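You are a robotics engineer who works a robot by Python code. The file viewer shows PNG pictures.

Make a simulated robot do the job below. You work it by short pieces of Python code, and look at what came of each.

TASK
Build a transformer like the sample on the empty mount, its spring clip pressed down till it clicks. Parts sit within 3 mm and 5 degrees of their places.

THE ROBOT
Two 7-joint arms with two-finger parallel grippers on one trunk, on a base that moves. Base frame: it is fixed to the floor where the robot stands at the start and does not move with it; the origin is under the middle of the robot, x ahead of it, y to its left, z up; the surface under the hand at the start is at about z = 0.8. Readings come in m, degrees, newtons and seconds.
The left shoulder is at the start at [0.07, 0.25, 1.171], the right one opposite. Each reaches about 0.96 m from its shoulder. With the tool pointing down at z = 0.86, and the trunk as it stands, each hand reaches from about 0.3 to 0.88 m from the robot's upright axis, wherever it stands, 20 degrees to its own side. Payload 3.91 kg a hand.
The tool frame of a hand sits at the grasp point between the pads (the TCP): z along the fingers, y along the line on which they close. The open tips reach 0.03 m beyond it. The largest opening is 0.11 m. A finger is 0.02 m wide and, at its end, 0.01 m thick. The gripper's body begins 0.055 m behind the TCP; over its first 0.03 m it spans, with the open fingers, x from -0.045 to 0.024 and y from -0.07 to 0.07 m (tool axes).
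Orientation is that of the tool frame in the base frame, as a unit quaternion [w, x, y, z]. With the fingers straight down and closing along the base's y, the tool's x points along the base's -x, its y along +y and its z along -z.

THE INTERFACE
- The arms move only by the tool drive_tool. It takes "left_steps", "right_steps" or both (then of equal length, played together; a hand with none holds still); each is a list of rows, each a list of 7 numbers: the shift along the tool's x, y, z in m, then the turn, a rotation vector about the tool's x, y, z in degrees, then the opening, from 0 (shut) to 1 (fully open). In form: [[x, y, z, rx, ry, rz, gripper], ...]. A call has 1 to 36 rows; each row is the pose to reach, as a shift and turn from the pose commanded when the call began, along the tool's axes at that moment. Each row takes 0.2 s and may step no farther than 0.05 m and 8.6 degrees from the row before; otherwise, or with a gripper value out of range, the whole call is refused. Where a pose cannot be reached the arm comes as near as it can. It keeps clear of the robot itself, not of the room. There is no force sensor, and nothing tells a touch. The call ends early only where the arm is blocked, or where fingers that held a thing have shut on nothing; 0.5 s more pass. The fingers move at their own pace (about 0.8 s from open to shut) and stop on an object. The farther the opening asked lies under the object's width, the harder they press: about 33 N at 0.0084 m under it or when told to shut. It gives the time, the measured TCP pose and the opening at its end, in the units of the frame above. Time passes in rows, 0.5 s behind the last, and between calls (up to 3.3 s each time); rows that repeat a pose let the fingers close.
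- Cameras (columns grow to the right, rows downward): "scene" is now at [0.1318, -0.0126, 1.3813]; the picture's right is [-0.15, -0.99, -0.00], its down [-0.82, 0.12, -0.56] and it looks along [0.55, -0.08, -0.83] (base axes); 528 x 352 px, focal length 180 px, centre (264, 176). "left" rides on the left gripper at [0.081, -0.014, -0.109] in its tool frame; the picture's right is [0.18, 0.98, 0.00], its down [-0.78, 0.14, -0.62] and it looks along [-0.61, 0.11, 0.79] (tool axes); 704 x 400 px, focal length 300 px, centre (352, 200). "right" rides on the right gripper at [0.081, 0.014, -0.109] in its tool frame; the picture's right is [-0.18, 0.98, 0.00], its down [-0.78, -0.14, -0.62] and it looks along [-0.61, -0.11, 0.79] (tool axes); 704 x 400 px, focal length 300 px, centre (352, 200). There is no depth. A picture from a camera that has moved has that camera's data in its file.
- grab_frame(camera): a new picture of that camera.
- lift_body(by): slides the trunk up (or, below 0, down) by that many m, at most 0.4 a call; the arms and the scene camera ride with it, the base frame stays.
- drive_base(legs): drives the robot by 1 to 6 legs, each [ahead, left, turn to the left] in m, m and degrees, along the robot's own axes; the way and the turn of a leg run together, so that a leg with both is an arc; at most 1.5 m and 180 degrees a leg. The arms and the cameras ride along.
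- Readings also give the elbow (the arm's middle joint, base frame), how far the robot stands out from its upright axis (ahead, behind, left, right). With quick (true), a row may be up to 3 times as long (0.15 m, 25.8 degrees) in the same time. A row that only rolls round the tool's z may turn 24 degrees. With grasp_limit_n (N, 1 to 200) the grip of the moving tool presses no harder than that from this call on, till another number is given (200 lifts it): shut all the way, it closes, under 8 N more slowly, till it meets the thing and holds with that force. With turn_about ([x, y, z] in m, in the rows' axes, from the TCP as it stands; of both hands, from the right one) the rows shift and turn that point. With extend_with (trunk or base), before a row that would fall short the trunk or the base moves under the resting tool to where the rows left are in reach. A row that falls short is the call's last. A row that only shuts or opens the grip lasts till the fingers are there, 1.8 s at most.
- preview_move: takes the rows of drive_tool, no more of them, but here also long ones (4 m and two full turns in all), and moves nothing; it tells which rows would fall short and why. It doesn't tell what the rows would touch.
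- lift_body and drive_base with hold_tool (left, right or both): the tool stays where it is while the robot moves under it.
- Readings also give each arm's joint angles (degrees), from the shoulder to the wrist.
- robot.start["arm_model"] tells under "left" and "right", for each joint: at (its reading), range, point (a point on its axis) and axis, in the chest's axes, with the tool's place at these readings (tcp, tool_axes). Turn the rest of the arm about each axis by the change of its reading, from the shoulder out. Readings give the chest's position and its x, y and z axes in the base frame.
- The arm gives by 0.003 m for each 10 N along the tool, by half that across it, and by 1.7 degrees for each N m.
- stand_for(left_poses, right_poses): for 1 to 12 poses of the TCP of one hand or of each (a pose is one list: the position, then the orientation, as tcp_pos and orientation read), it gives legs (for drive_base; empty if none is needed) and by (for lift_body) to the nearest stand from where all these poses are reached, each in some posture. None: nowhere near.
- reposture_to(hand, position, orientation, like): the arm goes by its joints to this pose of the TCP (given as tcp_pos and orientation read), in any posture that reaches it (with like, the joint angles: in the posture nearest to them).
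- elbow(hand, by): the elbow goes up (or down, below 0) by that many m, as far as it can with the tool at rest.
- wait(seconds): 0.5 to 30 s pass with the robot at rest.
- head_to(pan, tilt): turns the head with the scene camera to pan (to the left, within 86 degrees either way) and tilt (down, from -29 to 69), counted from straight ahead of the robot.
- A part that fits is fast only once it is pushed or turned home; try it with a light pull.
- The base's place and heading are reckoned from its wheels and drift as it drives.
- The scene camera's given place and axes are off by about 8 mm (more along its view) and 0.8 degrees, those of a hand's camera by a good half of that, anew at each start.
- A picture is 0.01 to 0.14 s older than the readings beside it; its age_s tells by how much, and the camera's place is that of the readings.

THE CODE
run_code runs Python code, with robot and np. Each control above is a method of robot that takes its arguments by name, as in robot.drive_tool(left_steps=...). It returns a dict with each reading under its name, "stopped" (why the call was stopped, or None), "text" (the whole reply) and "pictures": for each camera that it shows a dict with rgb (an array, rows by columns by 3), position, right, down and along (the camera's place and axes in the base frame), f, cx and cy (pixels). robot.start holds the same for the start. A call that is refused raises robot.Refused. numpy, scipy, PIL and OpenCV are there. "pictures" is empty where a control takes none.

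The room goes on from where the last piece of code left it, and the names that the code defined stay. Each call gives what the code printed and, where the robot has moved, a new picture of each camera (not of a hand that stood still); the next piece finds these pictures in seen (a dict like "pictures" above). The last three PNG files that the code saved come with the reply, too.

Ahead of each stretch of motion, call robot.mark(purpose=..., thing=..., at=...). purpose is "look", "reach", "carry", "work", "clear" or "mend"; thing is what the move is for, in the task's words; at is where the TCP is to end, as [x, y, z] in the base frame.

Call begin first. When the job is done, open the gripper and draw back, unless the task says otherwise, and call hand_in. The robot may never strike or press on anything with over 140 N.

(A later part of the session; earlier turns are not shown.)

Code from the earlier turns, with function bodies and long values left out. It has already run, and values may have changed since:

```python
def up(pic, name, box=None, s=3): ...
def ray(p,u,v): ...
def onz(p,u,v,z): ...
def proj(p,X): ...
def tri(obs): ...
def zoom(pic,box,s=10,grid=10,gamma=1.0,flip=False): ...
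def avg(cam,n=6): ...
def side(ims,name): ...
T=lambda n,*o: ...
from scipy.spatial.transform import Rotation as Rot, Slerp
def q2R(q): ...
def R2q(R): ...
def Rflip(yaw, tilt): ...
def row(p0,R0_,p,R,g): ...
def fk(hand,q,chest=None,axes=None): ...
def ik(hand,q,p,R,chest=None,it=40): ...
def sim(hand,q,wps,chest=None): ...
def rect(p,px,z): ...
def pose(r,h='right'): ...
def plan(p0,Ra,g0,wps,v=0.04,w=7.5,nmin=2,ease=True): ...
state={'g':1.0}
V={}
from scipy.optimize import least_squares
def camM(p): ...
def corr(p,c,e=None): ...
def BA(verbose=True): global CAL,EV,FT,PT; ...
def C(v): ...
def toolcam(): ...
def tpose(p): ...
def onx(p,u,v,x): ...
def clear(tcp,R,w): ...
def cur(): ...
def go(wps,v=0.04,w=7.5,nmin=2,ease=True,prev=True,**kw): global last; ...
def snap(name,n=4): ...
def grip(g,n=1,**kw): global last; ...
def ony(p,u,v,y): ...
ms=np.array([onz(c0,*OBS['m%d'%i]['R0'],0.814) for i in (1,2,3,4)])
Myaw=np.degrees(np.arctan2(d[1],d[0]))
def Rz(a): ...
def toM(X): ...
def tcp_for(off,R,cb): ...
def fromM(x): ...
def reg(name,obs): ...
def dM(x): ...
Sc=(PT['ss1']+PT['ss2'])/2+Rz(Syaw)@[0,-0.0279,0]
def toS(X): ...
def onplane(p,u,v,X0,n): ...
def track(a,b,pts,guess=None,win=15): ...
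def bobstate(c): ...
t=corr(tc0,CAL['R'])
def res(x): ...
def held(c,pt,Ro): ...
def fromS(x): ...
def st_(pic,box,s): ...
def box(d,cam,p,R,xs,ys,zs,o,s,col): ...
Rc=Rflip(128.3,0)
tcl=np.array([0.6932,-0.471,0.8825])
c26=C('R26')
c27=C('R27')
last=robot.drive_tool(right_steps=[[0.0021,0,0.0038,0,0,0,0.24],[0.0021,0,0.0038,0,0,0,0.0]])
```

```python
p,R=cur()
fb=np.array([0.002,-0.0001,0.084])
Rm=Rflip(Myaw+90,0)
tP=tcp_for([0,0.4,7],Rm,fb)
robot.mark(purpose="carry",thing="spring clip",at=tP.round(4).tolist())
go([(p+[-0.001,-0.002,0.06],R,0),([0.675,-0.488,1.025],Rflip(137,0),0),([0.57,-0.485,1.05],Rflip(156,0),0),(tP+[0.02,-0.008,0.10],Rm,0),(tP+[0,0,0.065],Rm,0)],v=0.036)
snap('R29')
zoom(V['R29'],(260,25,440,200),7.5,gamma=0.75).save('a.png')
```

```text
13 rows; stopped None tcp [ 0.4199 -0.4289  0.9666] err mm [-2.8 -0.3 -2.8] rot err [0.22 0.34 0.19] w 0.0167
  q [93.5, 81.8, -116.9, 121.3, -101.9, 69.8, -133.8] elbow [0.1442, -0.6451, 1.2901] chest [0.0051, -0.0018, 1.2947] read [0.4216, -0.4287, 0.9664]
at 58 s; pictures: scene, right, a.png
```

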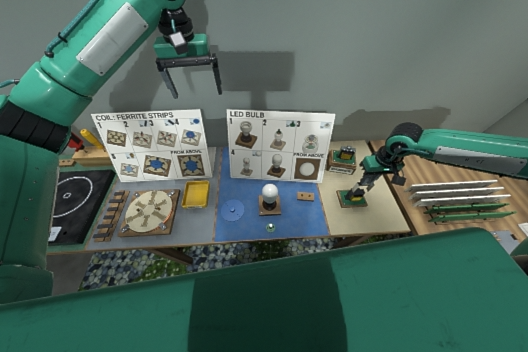

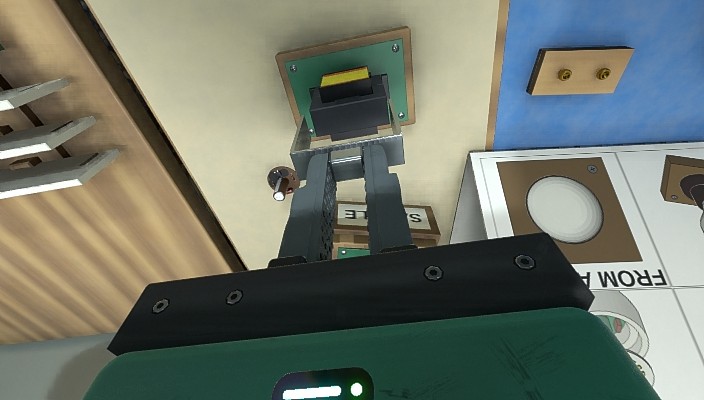

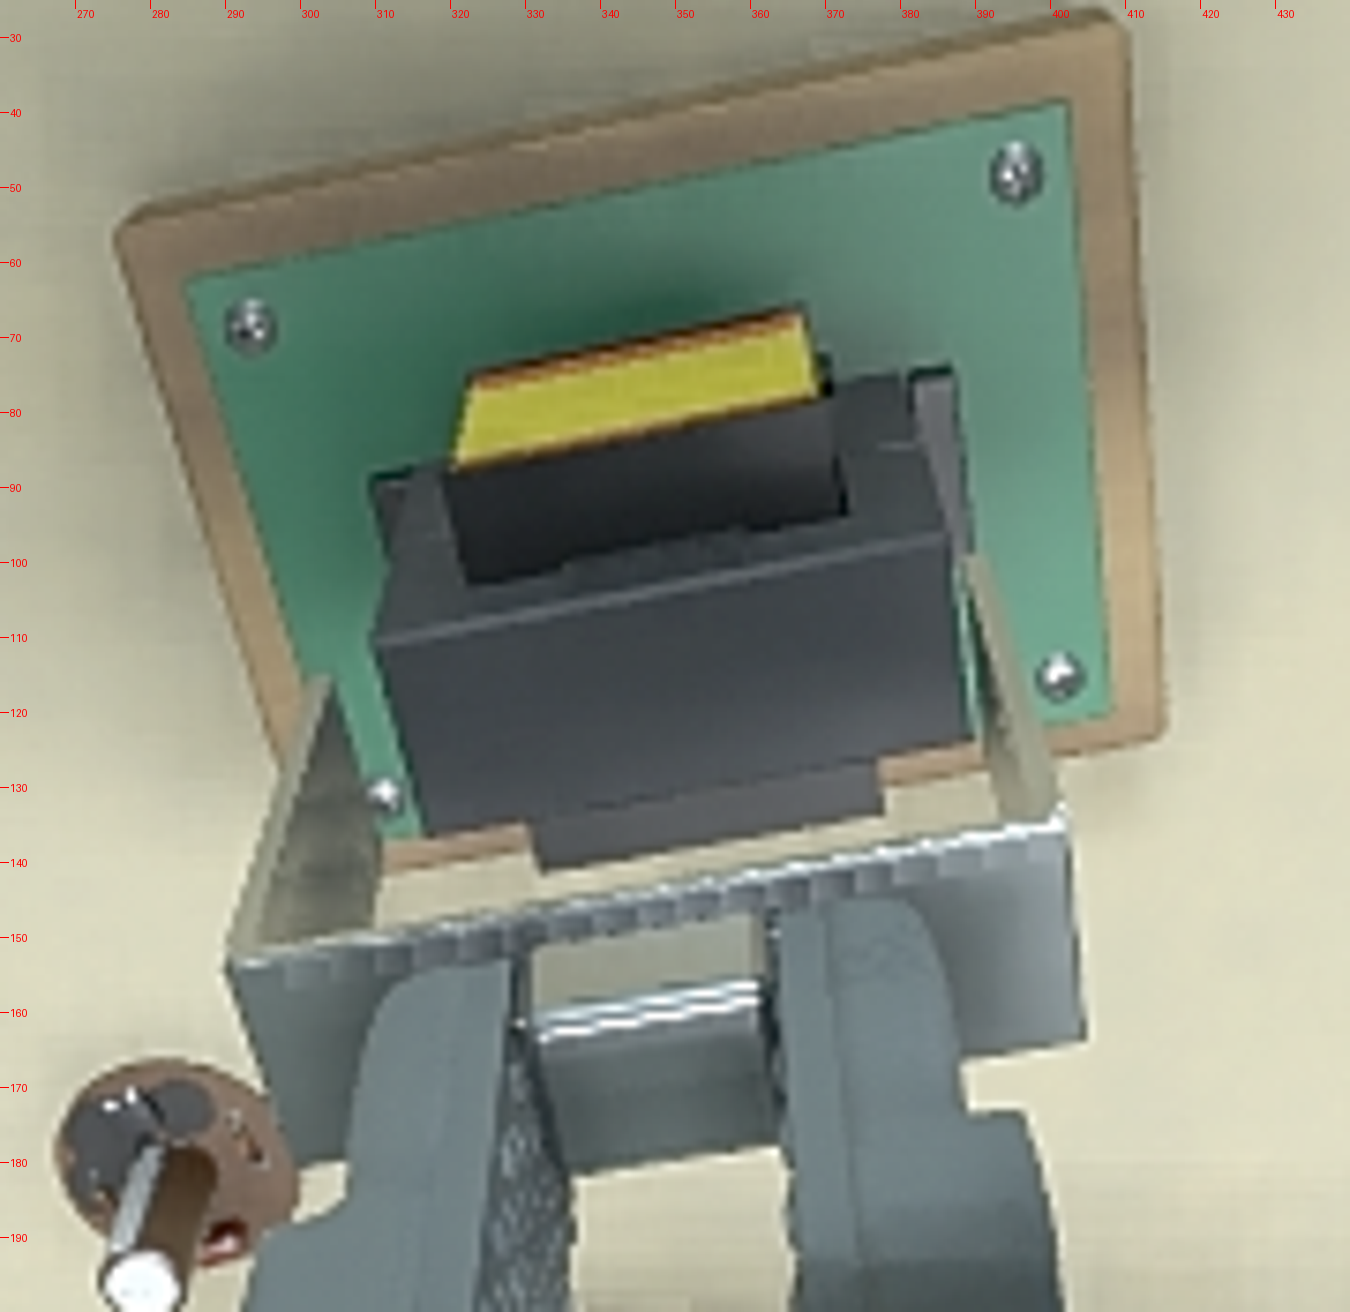

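```python
XC=[ms[0],PT['m2'],PT['m3'],ms[3],PT['g2'],PT['g3']]
u29=[(293.4,68.6),(395.5,48.1),(401.2,115.2),(311.3,131),(402.5,38),(408.2,120)]
c=reg('R29',list(zip(XC,u29)))
a=toM([onz(c,*uv,0.8134+0.0543) for uv in [(309,110),(386.3,95.5),(389.6,123.7),(316,137)]]);print('core top',a.round(1).tolist(),a.mean(0))
CL=[((1,-1,0),(289.7,153.8)),((1,1,0),(402.3,134.3)),((-1,1,0),(405,163.7)),((-1,-1,0),(299,181)),((1,-1,1),(301.2,115.5)),((1,1,1),(391.3,98.6))]
Rob=tpose(V['R28'])[1].T@Rflip(np.degrees(np.arctan2(tpose(V['R28'])[1][1,0],tpose(V['R28'])[1][0,0])),0);print(np.degrees(Rot.from_matrix(Rob).as_rotvec()))
for L in (59.2,59.8,60.4):
    def res(x): return np.r_[np.concatenate([proj(t,(x[:3]+Rob@Rot.from_rotvec(np.radians(x[3:6])).as_matrix()@(np.array(a)*[x[6]/2,L/2,x[7]]))/1000)-uv for a,uv in CL]),x[3]*0.5,x[4]*1.5]
    s=least_squares(res,[2,0,34,0,0,0,17.5,50]);print(L,s.x.round(2),s.fun.round(1))
    Rk=Rob@Rot.from_rotvec(np.radians(s.x[3:6])).as_matrix();ft=(s.x[:3]+Rk@[0,0,s.x[7]])/1000
    held(c,ft,Rk)
    if L==59.8: Rcl,fcl,pcl=Rk,ft,s.x[:3]/1000
```

```text
reg [-0.56  0.31  0.47  0.19  0.24  0.08] [-0.2  0.1  0.2 -0.2  0.2 -0.2 -0.2 -0.1 -0.2  0.2  0.2  0.2]
core top [[-27.4, 10.5, 54.3], [27.4, 10.7, 54.3], [27.5, -10.1, 54.3], [-27.8, -10.4, 54.3]] [-0.0901  0.1745 54.3   ]
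[0.0009 0.5359 0.    ]
59.2 [ 2.39 -0.18 32.38  0.19  0.01  0.01 17.58 50.23] [-0.3  0.   0.  -0.   0.   0.   0.2 -0.1  0.1 -0.  -0.1  0.1  0.1  0. ]
held at [-0.27  5.14 71.11] rot [ 0.92 -0.01  0.19]
59.8 [ 1.59 -0.34 33.8   0.19  0.01  0.01 17.75 50.74] [-0.3  0.   0.  -0.   0.   0.   0.2 -0.1  0.1 -0.  -0.1  0.1  0.1  0. ]
held at [-0.43  4.35 69.18] rot [ 0.92 -0.01  0.19]
60.4 [ 0.78 -0.51 35.21  0.19  0.01  0.01 17.93 51.25] [-0.3  0.   0.  -0.   0.   0.   0.2 -0.1  0.1 -0.  -0.1  0.1  0.1  0. ]
held at [-0.59  3.57 67.25] rot [ 0.92 -0.01  0.19]
at 58 s; pictures: none, as the robot has not moved
```

```python
L=59.6;s=least_squares(res,[2,0,34,0,0,0,17.5,50]);Rcl=Rob@Rot.from_rotvec(np.radians(s.x[3:6])).as_matrix();fcl=(s.x[:3]+Rcl@[0,0,s.x[7]])/1000;pcl=s.x[:3]/1000;clx=s.x.copy()
x=held(c,fcl,Rcl)
p,R=cur()
R2_=Rot.from_rotvec(Rz(Myaw)@np.radians([-0.8,0,-0.15])).as_matrix()@R
p2_=p+R@fcl+dM([-0.1-x[0],0.2-x[1],58-x[2]])-R2_@fcl
go([(p2_,R2_,0)],v=0.005,nmin=3,ease=False)
snap('R30')
u30=track('R29','R30',u29,proj(C('R30'),XC),win=9);print(u30)
k=[0,1,2,4,5]
c=reg('R30',[(XC[i],u30[i]) for i in k]);x=held(c,fcl,Rcl)
zoom(V['R30'],(280,70,420,170),11,gamma=0.7).save('a.png')
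```

```text
held at [-0.38  4.62 69.83] rot [ 0.92 -0.01  0.19]
3 rows; stopped None tcp [ 0.4237 -0.4273  0.9551] err mm [0.6 1.6 0.3] rot err [0.09 0.15 0.09] w 0.0167
  q [92.1, 80.9, -117.3, 120.3, -103.3, 67.7, -133.1] elbow [0.1527, -0.641, 1.2885] chest [0.0049, -0.0018, 1.2946] read [0.4236, -0.4287, 0.9549]
[[288.4599  66.6143]
 [396.0485  44.8696]
 [402.0699 115.3416]
 [309.6117 136.2079]
 [403.8593  33.6726]
 [409.183  120.5193]]
reg [-1.02 -0.97 -0.19 -0.61  0.63  0.25] [-0.3  0.   0.2 -0.4  0.1 -0.3 -0.5  0.5  0.3 -0. ]
held at [ 0.18  0.41 57.62] rot [ 0.3  -0.04  0.14]
at 60 s; pictures: scene, right, a.png
```

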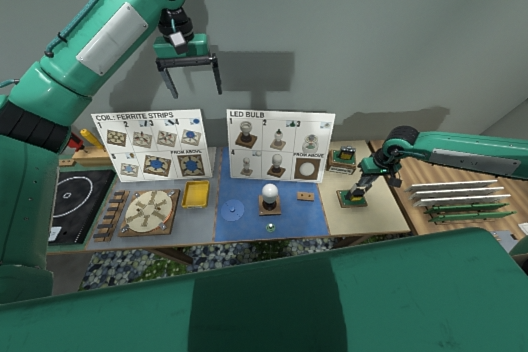

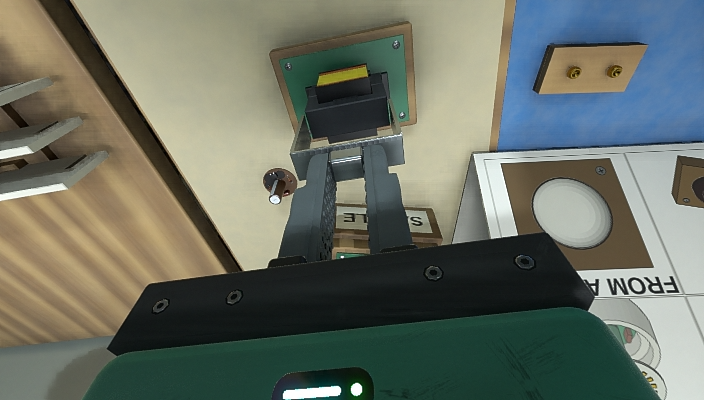

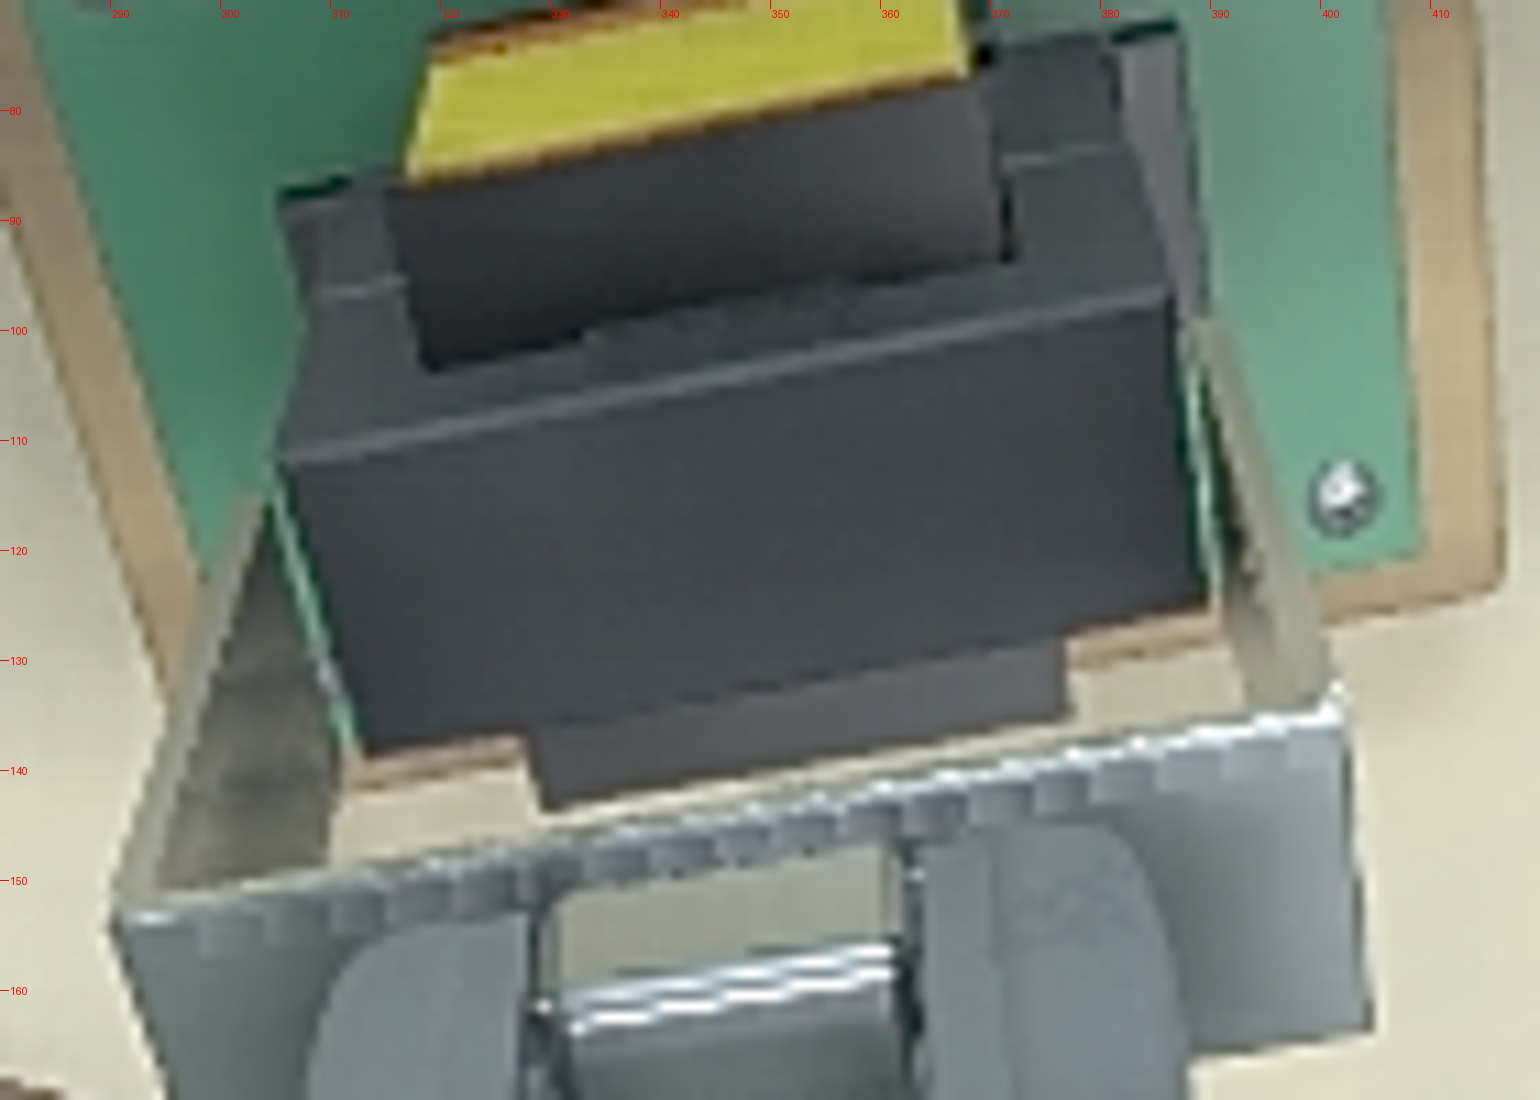

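```python
p,R=cur()
go([(p+dM([-0.2,-0.1,-10]),R,0)],v=0.004,nmin=3,ease=False)
snap('R31')
k=[0,1,2,4,5];XK=[XC[i] for i in k]
u31=track('R30','R31',u30[k],proj(C('R31'),XK),win=9)
c=reg('R31',list(zip(XK,u31)));x=held(c,fcl,Rcl)
print('clip moved px',(track('R30','R31',[(290.5,153.5),(401.5,134.5)],win=7)-[(290.5,153.5),(401.5,134.5)]).round(2))
zoom(V['R31'],(280,70,420,170),11,gamma=0.7).save('a.png')
```

```text
3 rows; stopped None tcp [ 0.423  -0.4302  0.9443] err mm [-0.8 -2.7 -0.8] rot err [-0.01  0.01 -0.02] w 0.0167
  q [91.0, 80.3, -117.7, 119.5, -104.0, 66.4, -133.1] elbow [0.1562, -0.6402, 1.2873] chest [0.0051, -0.0017, 1.2946] read [0.4252, -0.4291, 0.9449]
reg [ 0.15  0.46  0.74  0.21 -0.21  0.04] [-0.2  0.1  0.4 -0.3  0.3 -0.4 -0.1  0.3 -0.3  0.5]
held at [-1.07 -0.28 47.78] rot [ 0.26 -0.08  0.11]
clip moved px [[ 0.02 -0.01]
 [ 0.08 -0.01]]
at 61 s; pictures: scene, right, a.png
```

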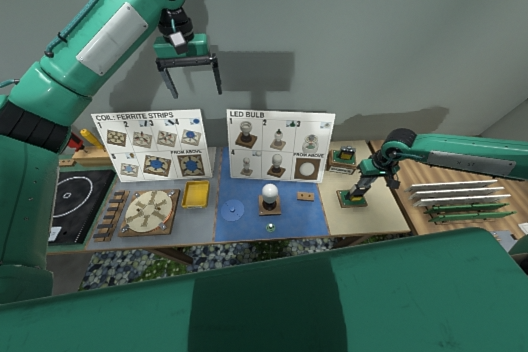

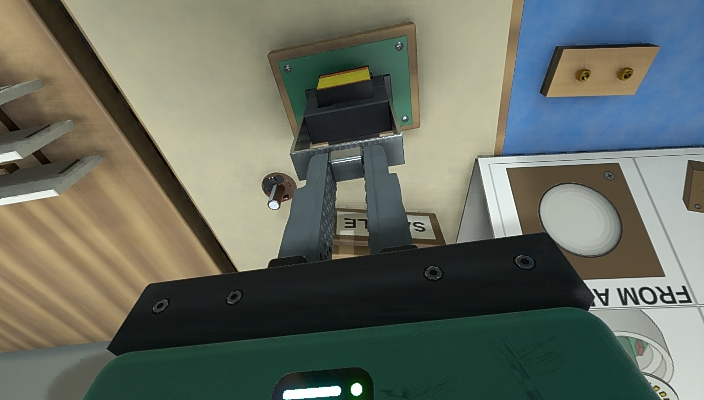

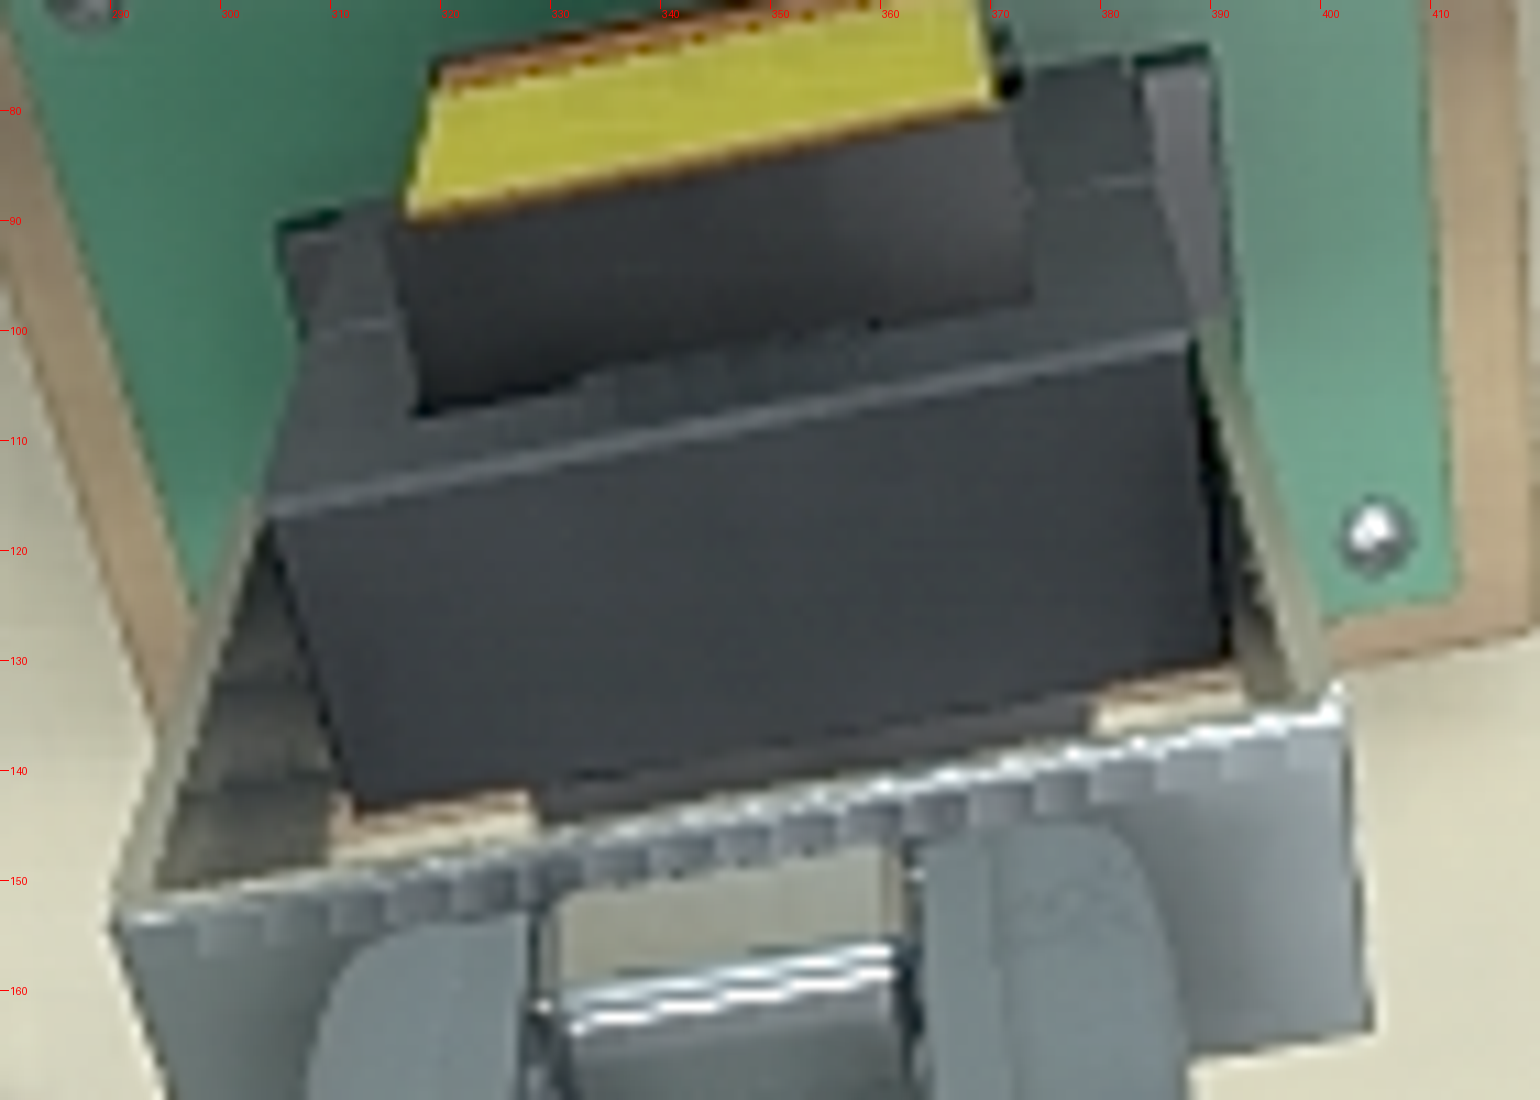

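```python
p,R=cur()
go([(p+dM([0.9,0.5,-7]),R,0),(p+dM([0.9,0.5,-41.4]),R,0)],v=0.006)
snap('R32')
k=[0,1,3];XK=[XK[i] for i in k]+[PT['scr1'],PT['scr2']] if False else [XC[0],XC[1],XC[4]]
u32=track('R31','R32',u31[k],proj(C('R32'),XK),win=11);print(u32)
c=reg('R32',list(zip(XK,u32)));x=held(c,fcl,Rcl);held(c,pcl,Rcl)
print('clip moved px',(track('R30','R32',[(290.5,153.5),(401.5,134.5)],win=7)-[(290.5,153.5),(401.5,134.5)]).round(2))
zoom(V['R32'],(260,50,430,200),8.5,gamma=0.7).save('a.png')
```

```text
7 rows; stopped None tcp [ 0.4249 -0.4269  0.9035] err mm [2.3 2.3 0.6] rot err [ 0.   -0.04  0.05] w 0.0167
  q [91.0, 77.1, -124.0, 116.8, -106.3, 60.3, -131.2] elbow [0.1745, -0.635, 1.2789] chest [0.0045, -0.0014, 1.2906] read [0.4242, -0.43, 0.9024]
[[275.9184  87.0527]
 [406.5276  61.2517]
 [416.0537  48.0061]]
reg [-1.58 -1.56  0.36 -0.71  0.66 -0.55] [-0.4 -0.1  0.4 -0.5 -0.2  0.5]
held at [-0.04 -0.23  6.5 ] rot [ 0.26 -0.03  0.13]
held at [-0.06 -0.47 57.07] rot [ 0.26 -0.03  0.13]
clip moved px [[ 4.93 37.22]
 [25.87  5.41]]
at 63 s; pictures: scene, right, a.png
```

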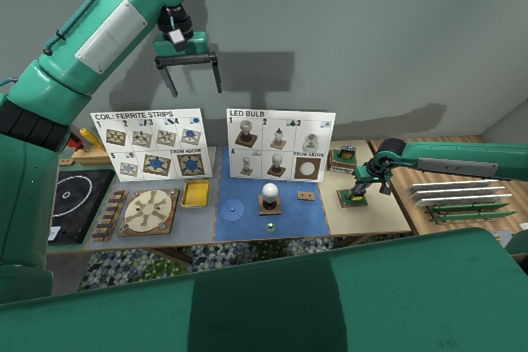

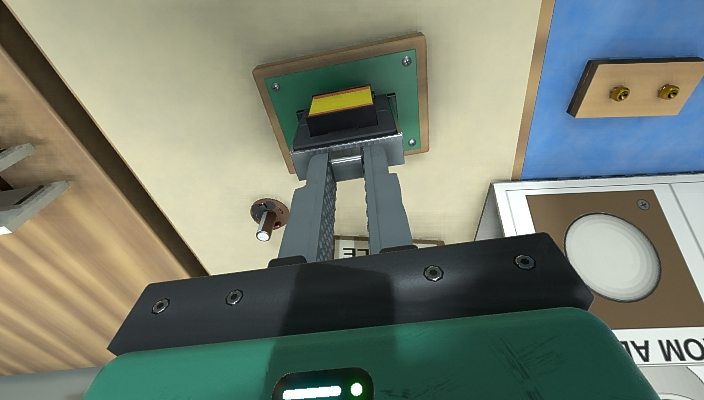

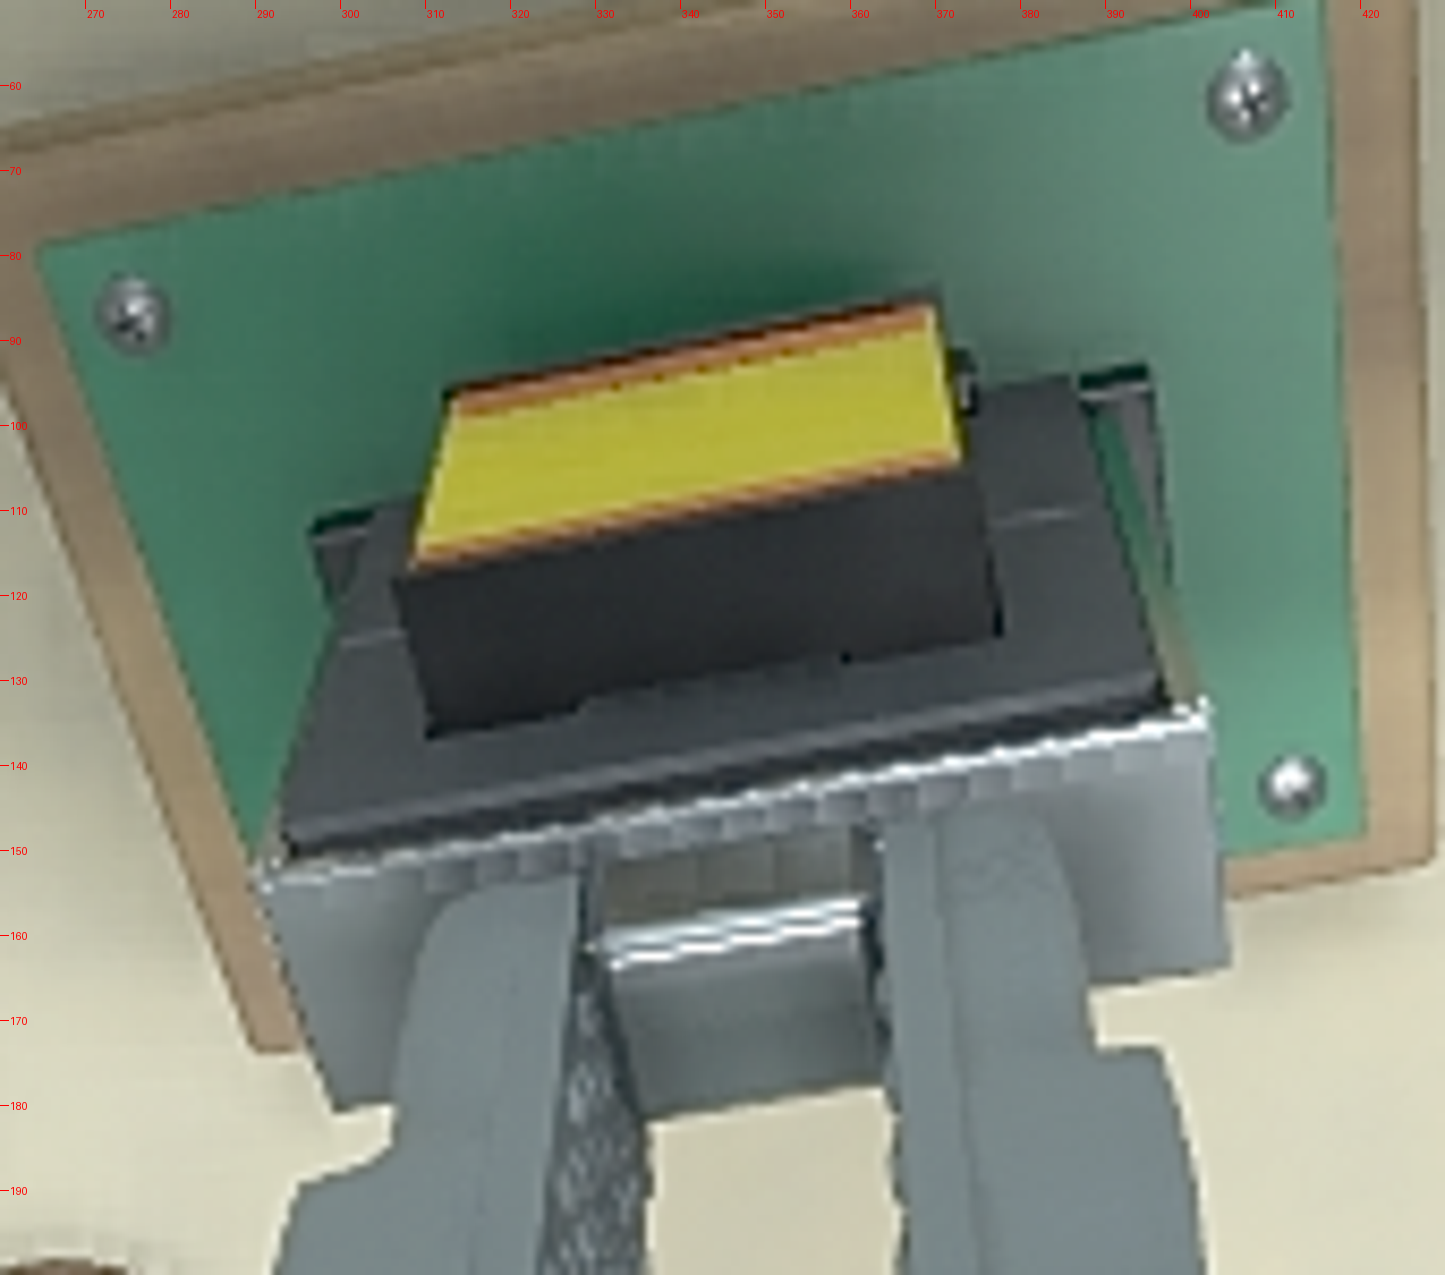

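```python
p,R=cur()
robot.mark(purpose="work",thing="spring clip",at=(p+[0,0,-0.002]).round(4).tolist())
go([(p+dM([0,0.5,-1.5]),R,0),(p+dM([0,0.5,-12.5]),R,0)],v=0.003,ease=False)
snap('R33')
XK=[XC[0],XC[1],XC[4],XC[2],XC[5]];u32=np.r_[u32,[(412,142.3),(420.7,147.8)]]
c=reg('R32',list(zip(XK,u32)));held(c,pcl,Rcl)
u33=track('R32','R33',u32,win=11);print((u33-u32).round(2).tolist())
c=reg('R33',list(zip(XK,u33)));held(c,pcl,Rcl)
cp=[(299.3,180.5),(404.6,163.3),(350,179.5)]
print('clip moved px',(track('R32','R33',cp,win=9)-cp).round(2).tolist())
zoom(V['R33'],(260,50,430,200),8.5,gamma=0.7).save('a.png')
```

```text
5 rows; stopped None tcp [ 0.4252 -0.4275  0.9036] err mm [ 0.8 -0.7 12.6] rot err [-0.39  0.12 -0.05] w 0.0167
  q [90.6, 76.6, -123.8, 116.2, -106.3, 60.3, -131.1] elbow [0.1793, -0.6346, 1.2827] chest [0.0008, -0.0014, 1.2913] read [0.4242, -0.4298, 0.9023]
reg [-1.6  -1.53  0.38 -0.71  0.66 -0.37] [-0.4 -0.1  0.3 -0.4 -0.3  0.5  0.2 -0.3  0.   0.2]
held at [-0.02 -0.45 57.09] rot [ 0.26 -0.03  0.14]
[[0.41, -0.28], [0.5, -0.06], [1.01, 0.01], [0.59, -0.04], [0.31, 0.12]]
reg [-1.68 -0.73  0.23 -0.34  0.6   0.11] [-0.3 -0.1  0.4 -0.4 -0.7  0.4  0.2 -0.2  0.3  0.2]
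held at [ 0.03 -0.57 57.03] rot [0.34 0.35 0.11]
clip moved px [[0.02, -0.11], [0.07, -0.01], [0.64, -0.03]]
at 64 s; pictures: scene, a.png
```

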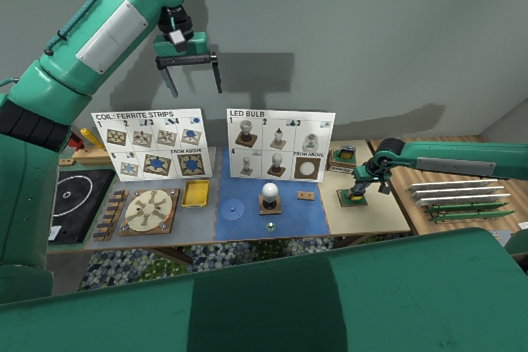

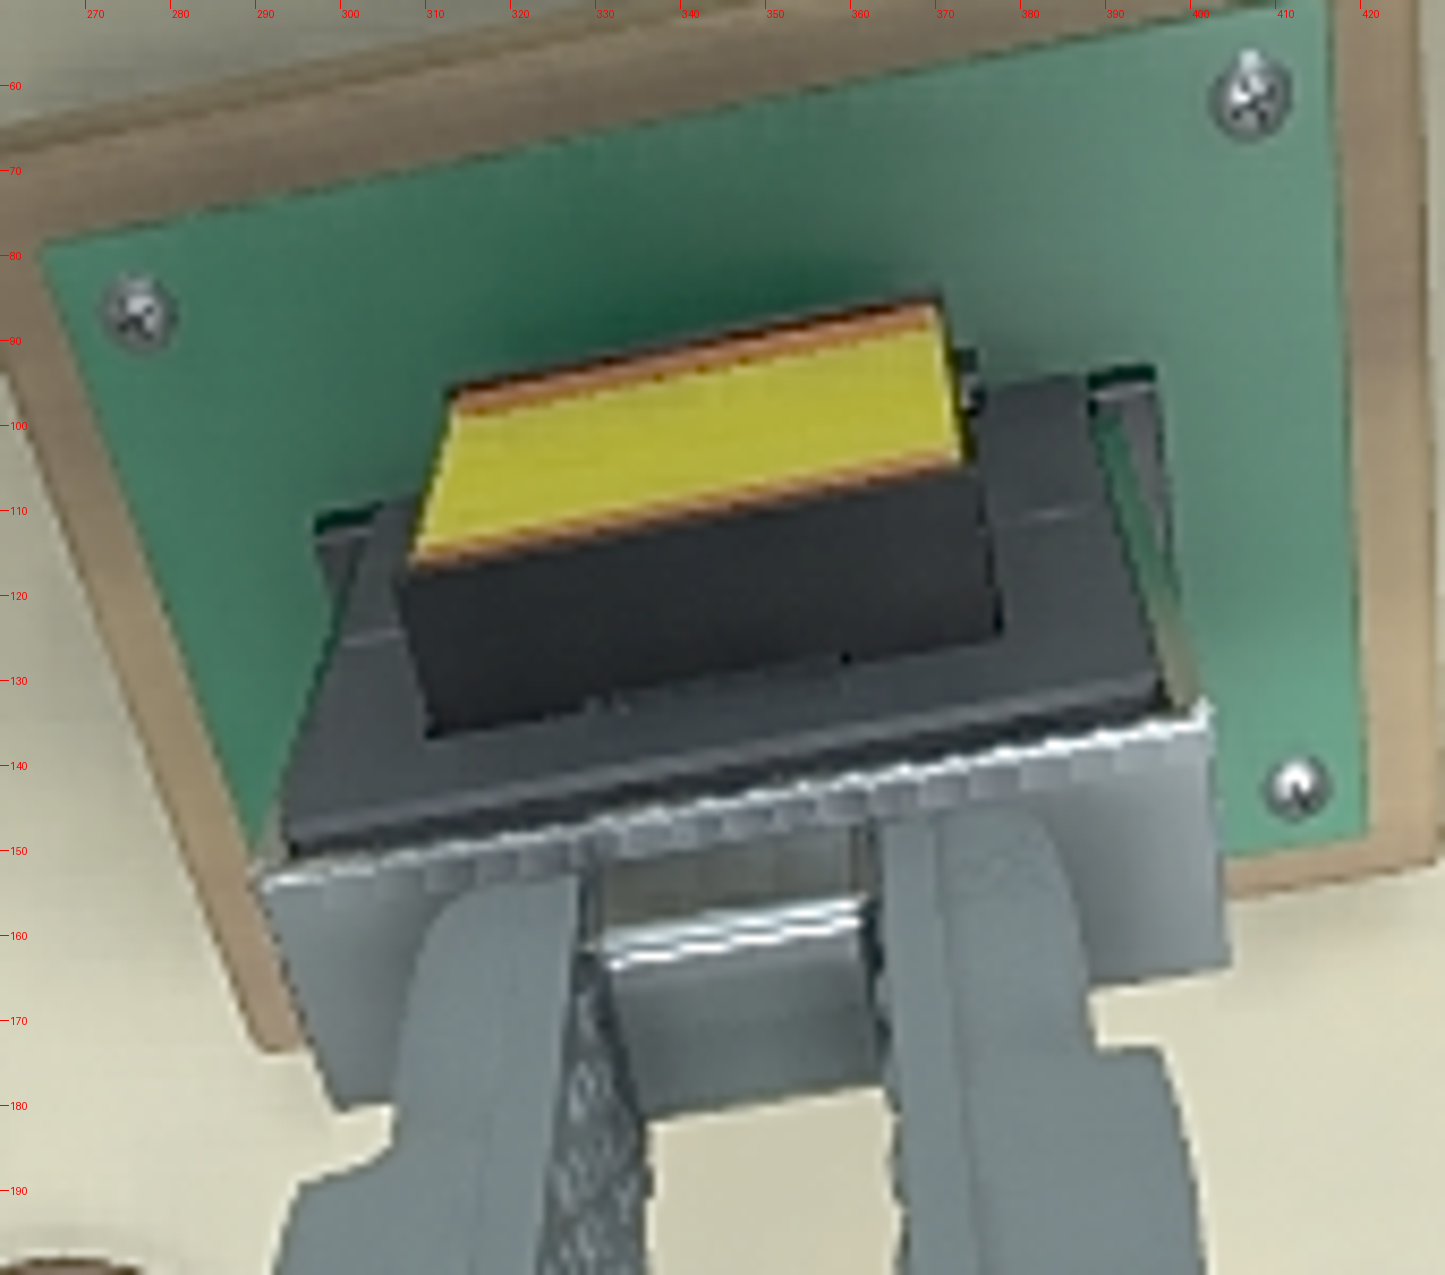

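```python
p,R=cur()
robot.mark(purpose="work",thing="spring clip",at=(p+[0,0,0.003]).round(4).tolist())
go([(p+dM([0,0,6]),R,0)],v=0.004,ease=False)
if last['chest position'][0]<0.0042:
    p,R=cur()
    go([(p+dM([0,0,9.2]),R,0)],v=0.004,ease=False)
snap('R34')
u34=track('R32','R34',u32,win=11);print((u34-u32).round(2).tolist())
c=reg('R34',list(zip(XK,u34)));held(c,pcl,Rcl)
print('clip moved px',(track('R32','R34',cp,win=9)-cp).round(2).tolist())
zoom(V['R34'],(260,50,430,200),8.5,gamma=0.7).save('a.png')
```

```text
2 rows; stopped None tcp [ 0.4252 -0.4275  0.9035] err mm [ 0. -0. -6.] rot err [-0.    0.03 -0.  ] w 0.0167
  q [90.6, 76.8, -123.7, 116.4, -106.4, 60.5, -131.0] elbow [0.1792, -0.6373, 1.2798] chest [0.0028, -0.0005, 1.2895] read [0.4243, -0.4298, 0.9023]
3 rows; stopped None tcp [ 0.4252 -0.4276  0.9036] err mm [ 0.  -0.1 -9.1] rot err [ 0.06 -0.06 -0.01] w 0.0167
  q [90.6, 77.3, -123.5, 117.1, -106.8, 60.7, -130.8] elbow [0.1769, -0.6366, 1.2827] chest [0.0046, -0.0021, 1.2912] read [0.4242, -0.4299, 0.9023]
[[0.43, -0.28], [0.5, -0.14], [0.98, -0.19], [0.58, -0.02], [0.26, 0.11]]
reg [-1.71 -0.73  0.18 -0.36  0.68  0.16] [-0.4 -0.1  0.4 -0.5 -0.7  0.5  0.2 -0.3  0.3  0.1]
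held at [-0.04 -0.6  56.98] rot [0.33 0.3  0.1 ]
clip moved px [[0.07, -0.12], [0.26, 0.05], [0.67, 0.01]]
at 65 s; pictures: scene, a.png
```

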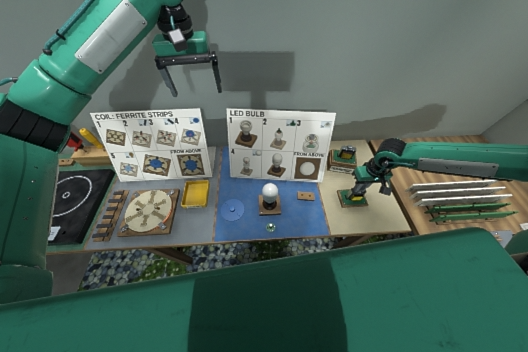

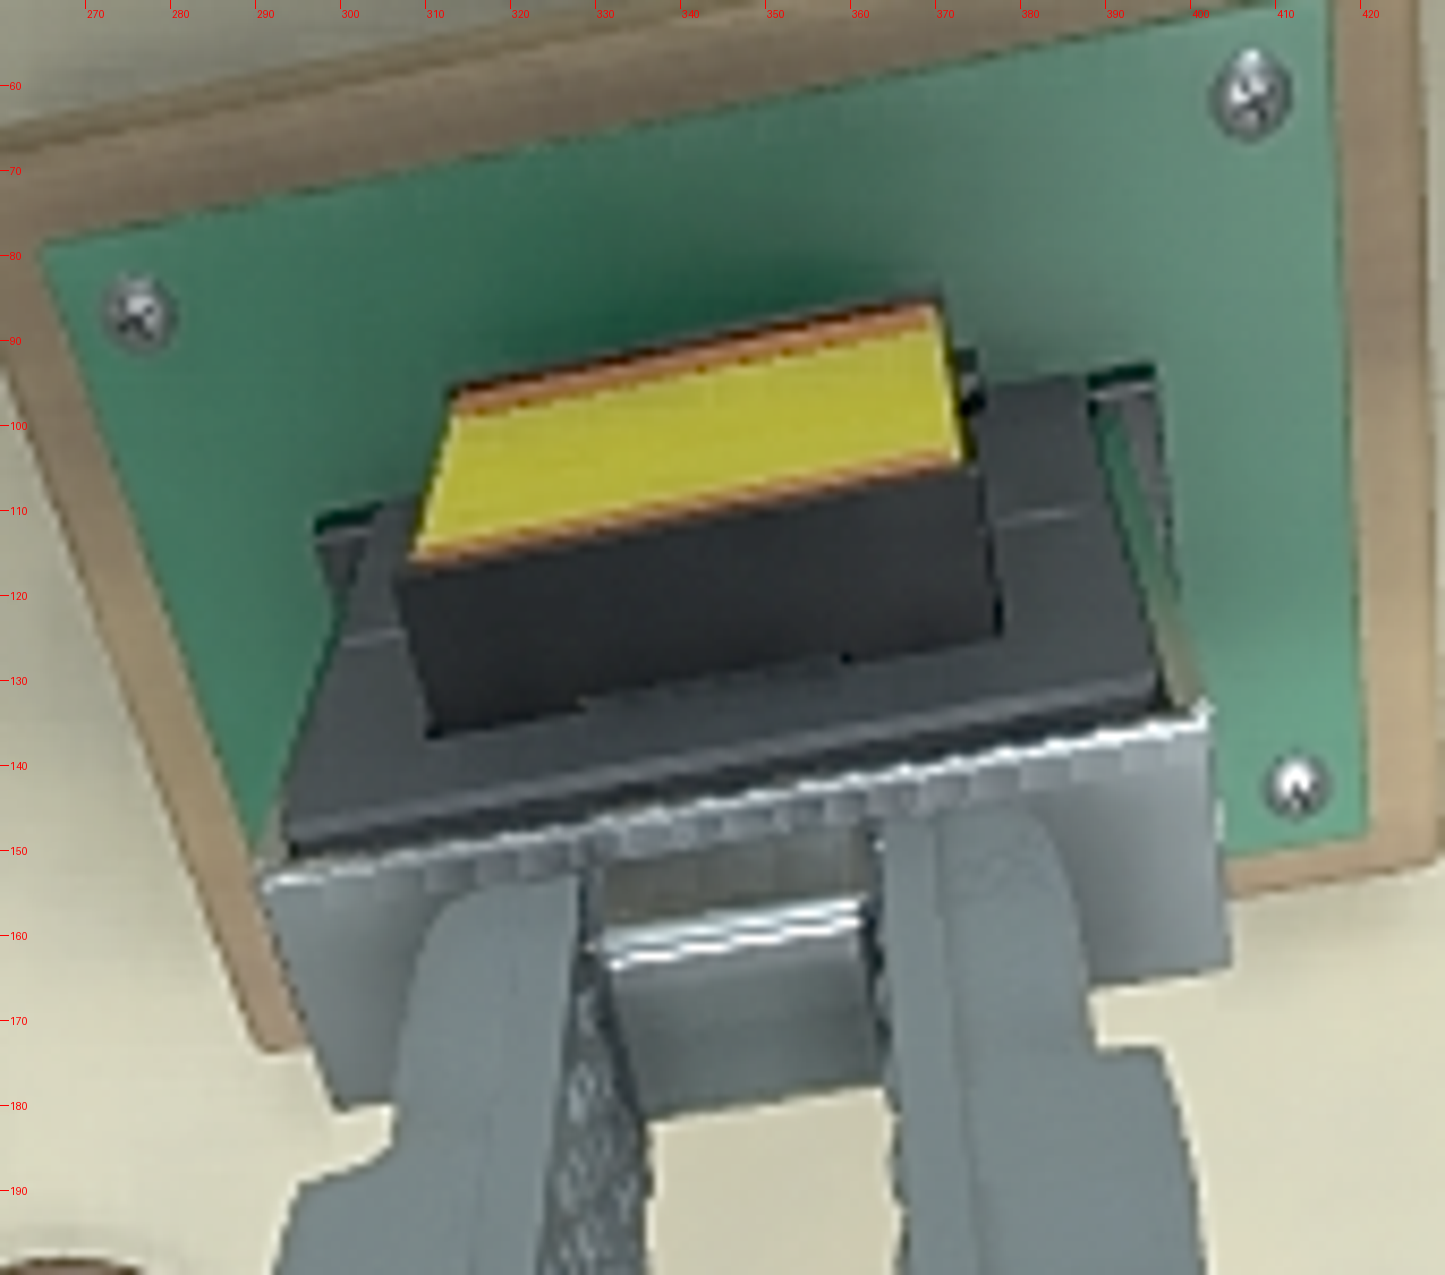

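```python
p,R=cur()
go([(p+dM([0,0,2]),R,0)],v=0.004,nmin=1,ease=False)
snap('R35')
u35=track('R34','R35',u34,win=11);print((u35-u34).round(2).tolist())
c=reg('R35',list(zip(XK,u35)));held(c,pcl,Rcl)
print('clip moved px',(track('R34','R35',cp,win=9)-cp).round(2).tolist())
```

```text
1 rows; stopped None tcp [ 0.4236 -0.4288  0.9077] err mm [-1.6 -1.2  2.1] rot err [ 0.26 -0.08  0.  ] w 0.0167
  q [90.9, 77.6, -123.2, 117.2, -106.2, 61.0, -131.4] elbow [0.1738, -0.6358, 1.2811] chest [0.0035, -0.0013, 1.2909] read [0.4234, -0.4297, 0.9081]
[[1.5700000524520874, -1.1100000143051147], [-1.3600000143051147, -0.7699999809265137], [-2.0, -0.38999998569488525], [-1.4299999475479126, -2.369999885559082], [-1.2300000190734863, -2.7200000286102295]]
reg [-1.01  0.2   1.02  0.1   0.19 -0.01] [-0.4 -0.1  0.4 -0.5 -0.3  0.4  0.3 -0.2  0.1  0.4]
held at [-0.17  0.22 61.96] rot [ 0.25 -0.    0.09]
clip moved px [[0.08, -0.03], [-0.15, -0.22], [-0.03, 0.07]]
at 66 s; pictures: scene, right
```

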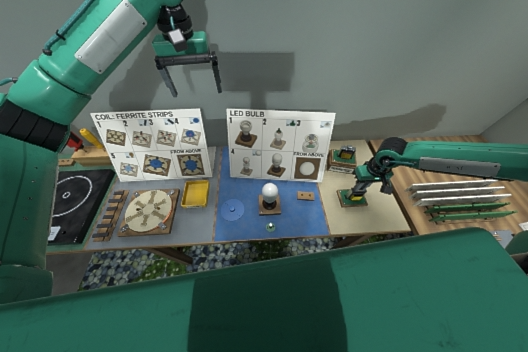

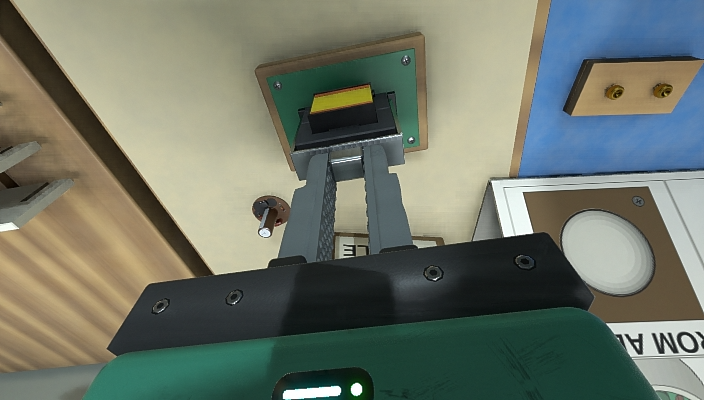

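```python
zoom(V['R35'],(260,50,430,200),6,gamma=0.7).save('a.png')
p,R=cur()
robot.mark(purpose="mend",thing="spring clip",at=(p+[0,0,-0.005]).round(4).tolist())
zs=[6,16,25,25,16,6,-1,-5,-8,-11,-14,-17.4]
last=robot.drive_tool(right_steps=[row(p,R,p+dM([0,0,z]),R,0) for z in zs]);print(last['stopped'],cur()[0],last['chest position'])
snap('R36')
u36=track('R34','R36',u34,win=11);print((u36-u34).astype(float).round(2).tolist())
c=reg('R36',list(zip(XK,u36)));held(c,pcl,Rcl)
print('clip moved px',(track('R34','R36',cp,win=9)-cp).round(2).tolist())
zoom(V['R36'],(260,50,430,200),8.5,gamma=0.7).save('b.png')
```

```text
None [ 0.4233 -0.428   0.9025] [0.0017, -0.0006, 1.2918]
[[-0.16, -0.19], [0.02, 0.49], [-0.33, 0.03], [-0.03, -0.2], [-0.26, -0.41]]
reg [-0.1  -0.14  1.39 -0.1  -0.41  0.4 ] [-0.2  0.1  0.3 -0.9 -0.5  0.6  0.1 -0.1  0.5  0.5]
held at [ 0.16 -0.44 57.18] rot [0.22 0.4  0.09]
clip moved px [[-0.01, 0.01], [-0.44, -0.21], [-0.03, -0.05]]
at 68 s; pictures: scene, right, a.png, b.png
```

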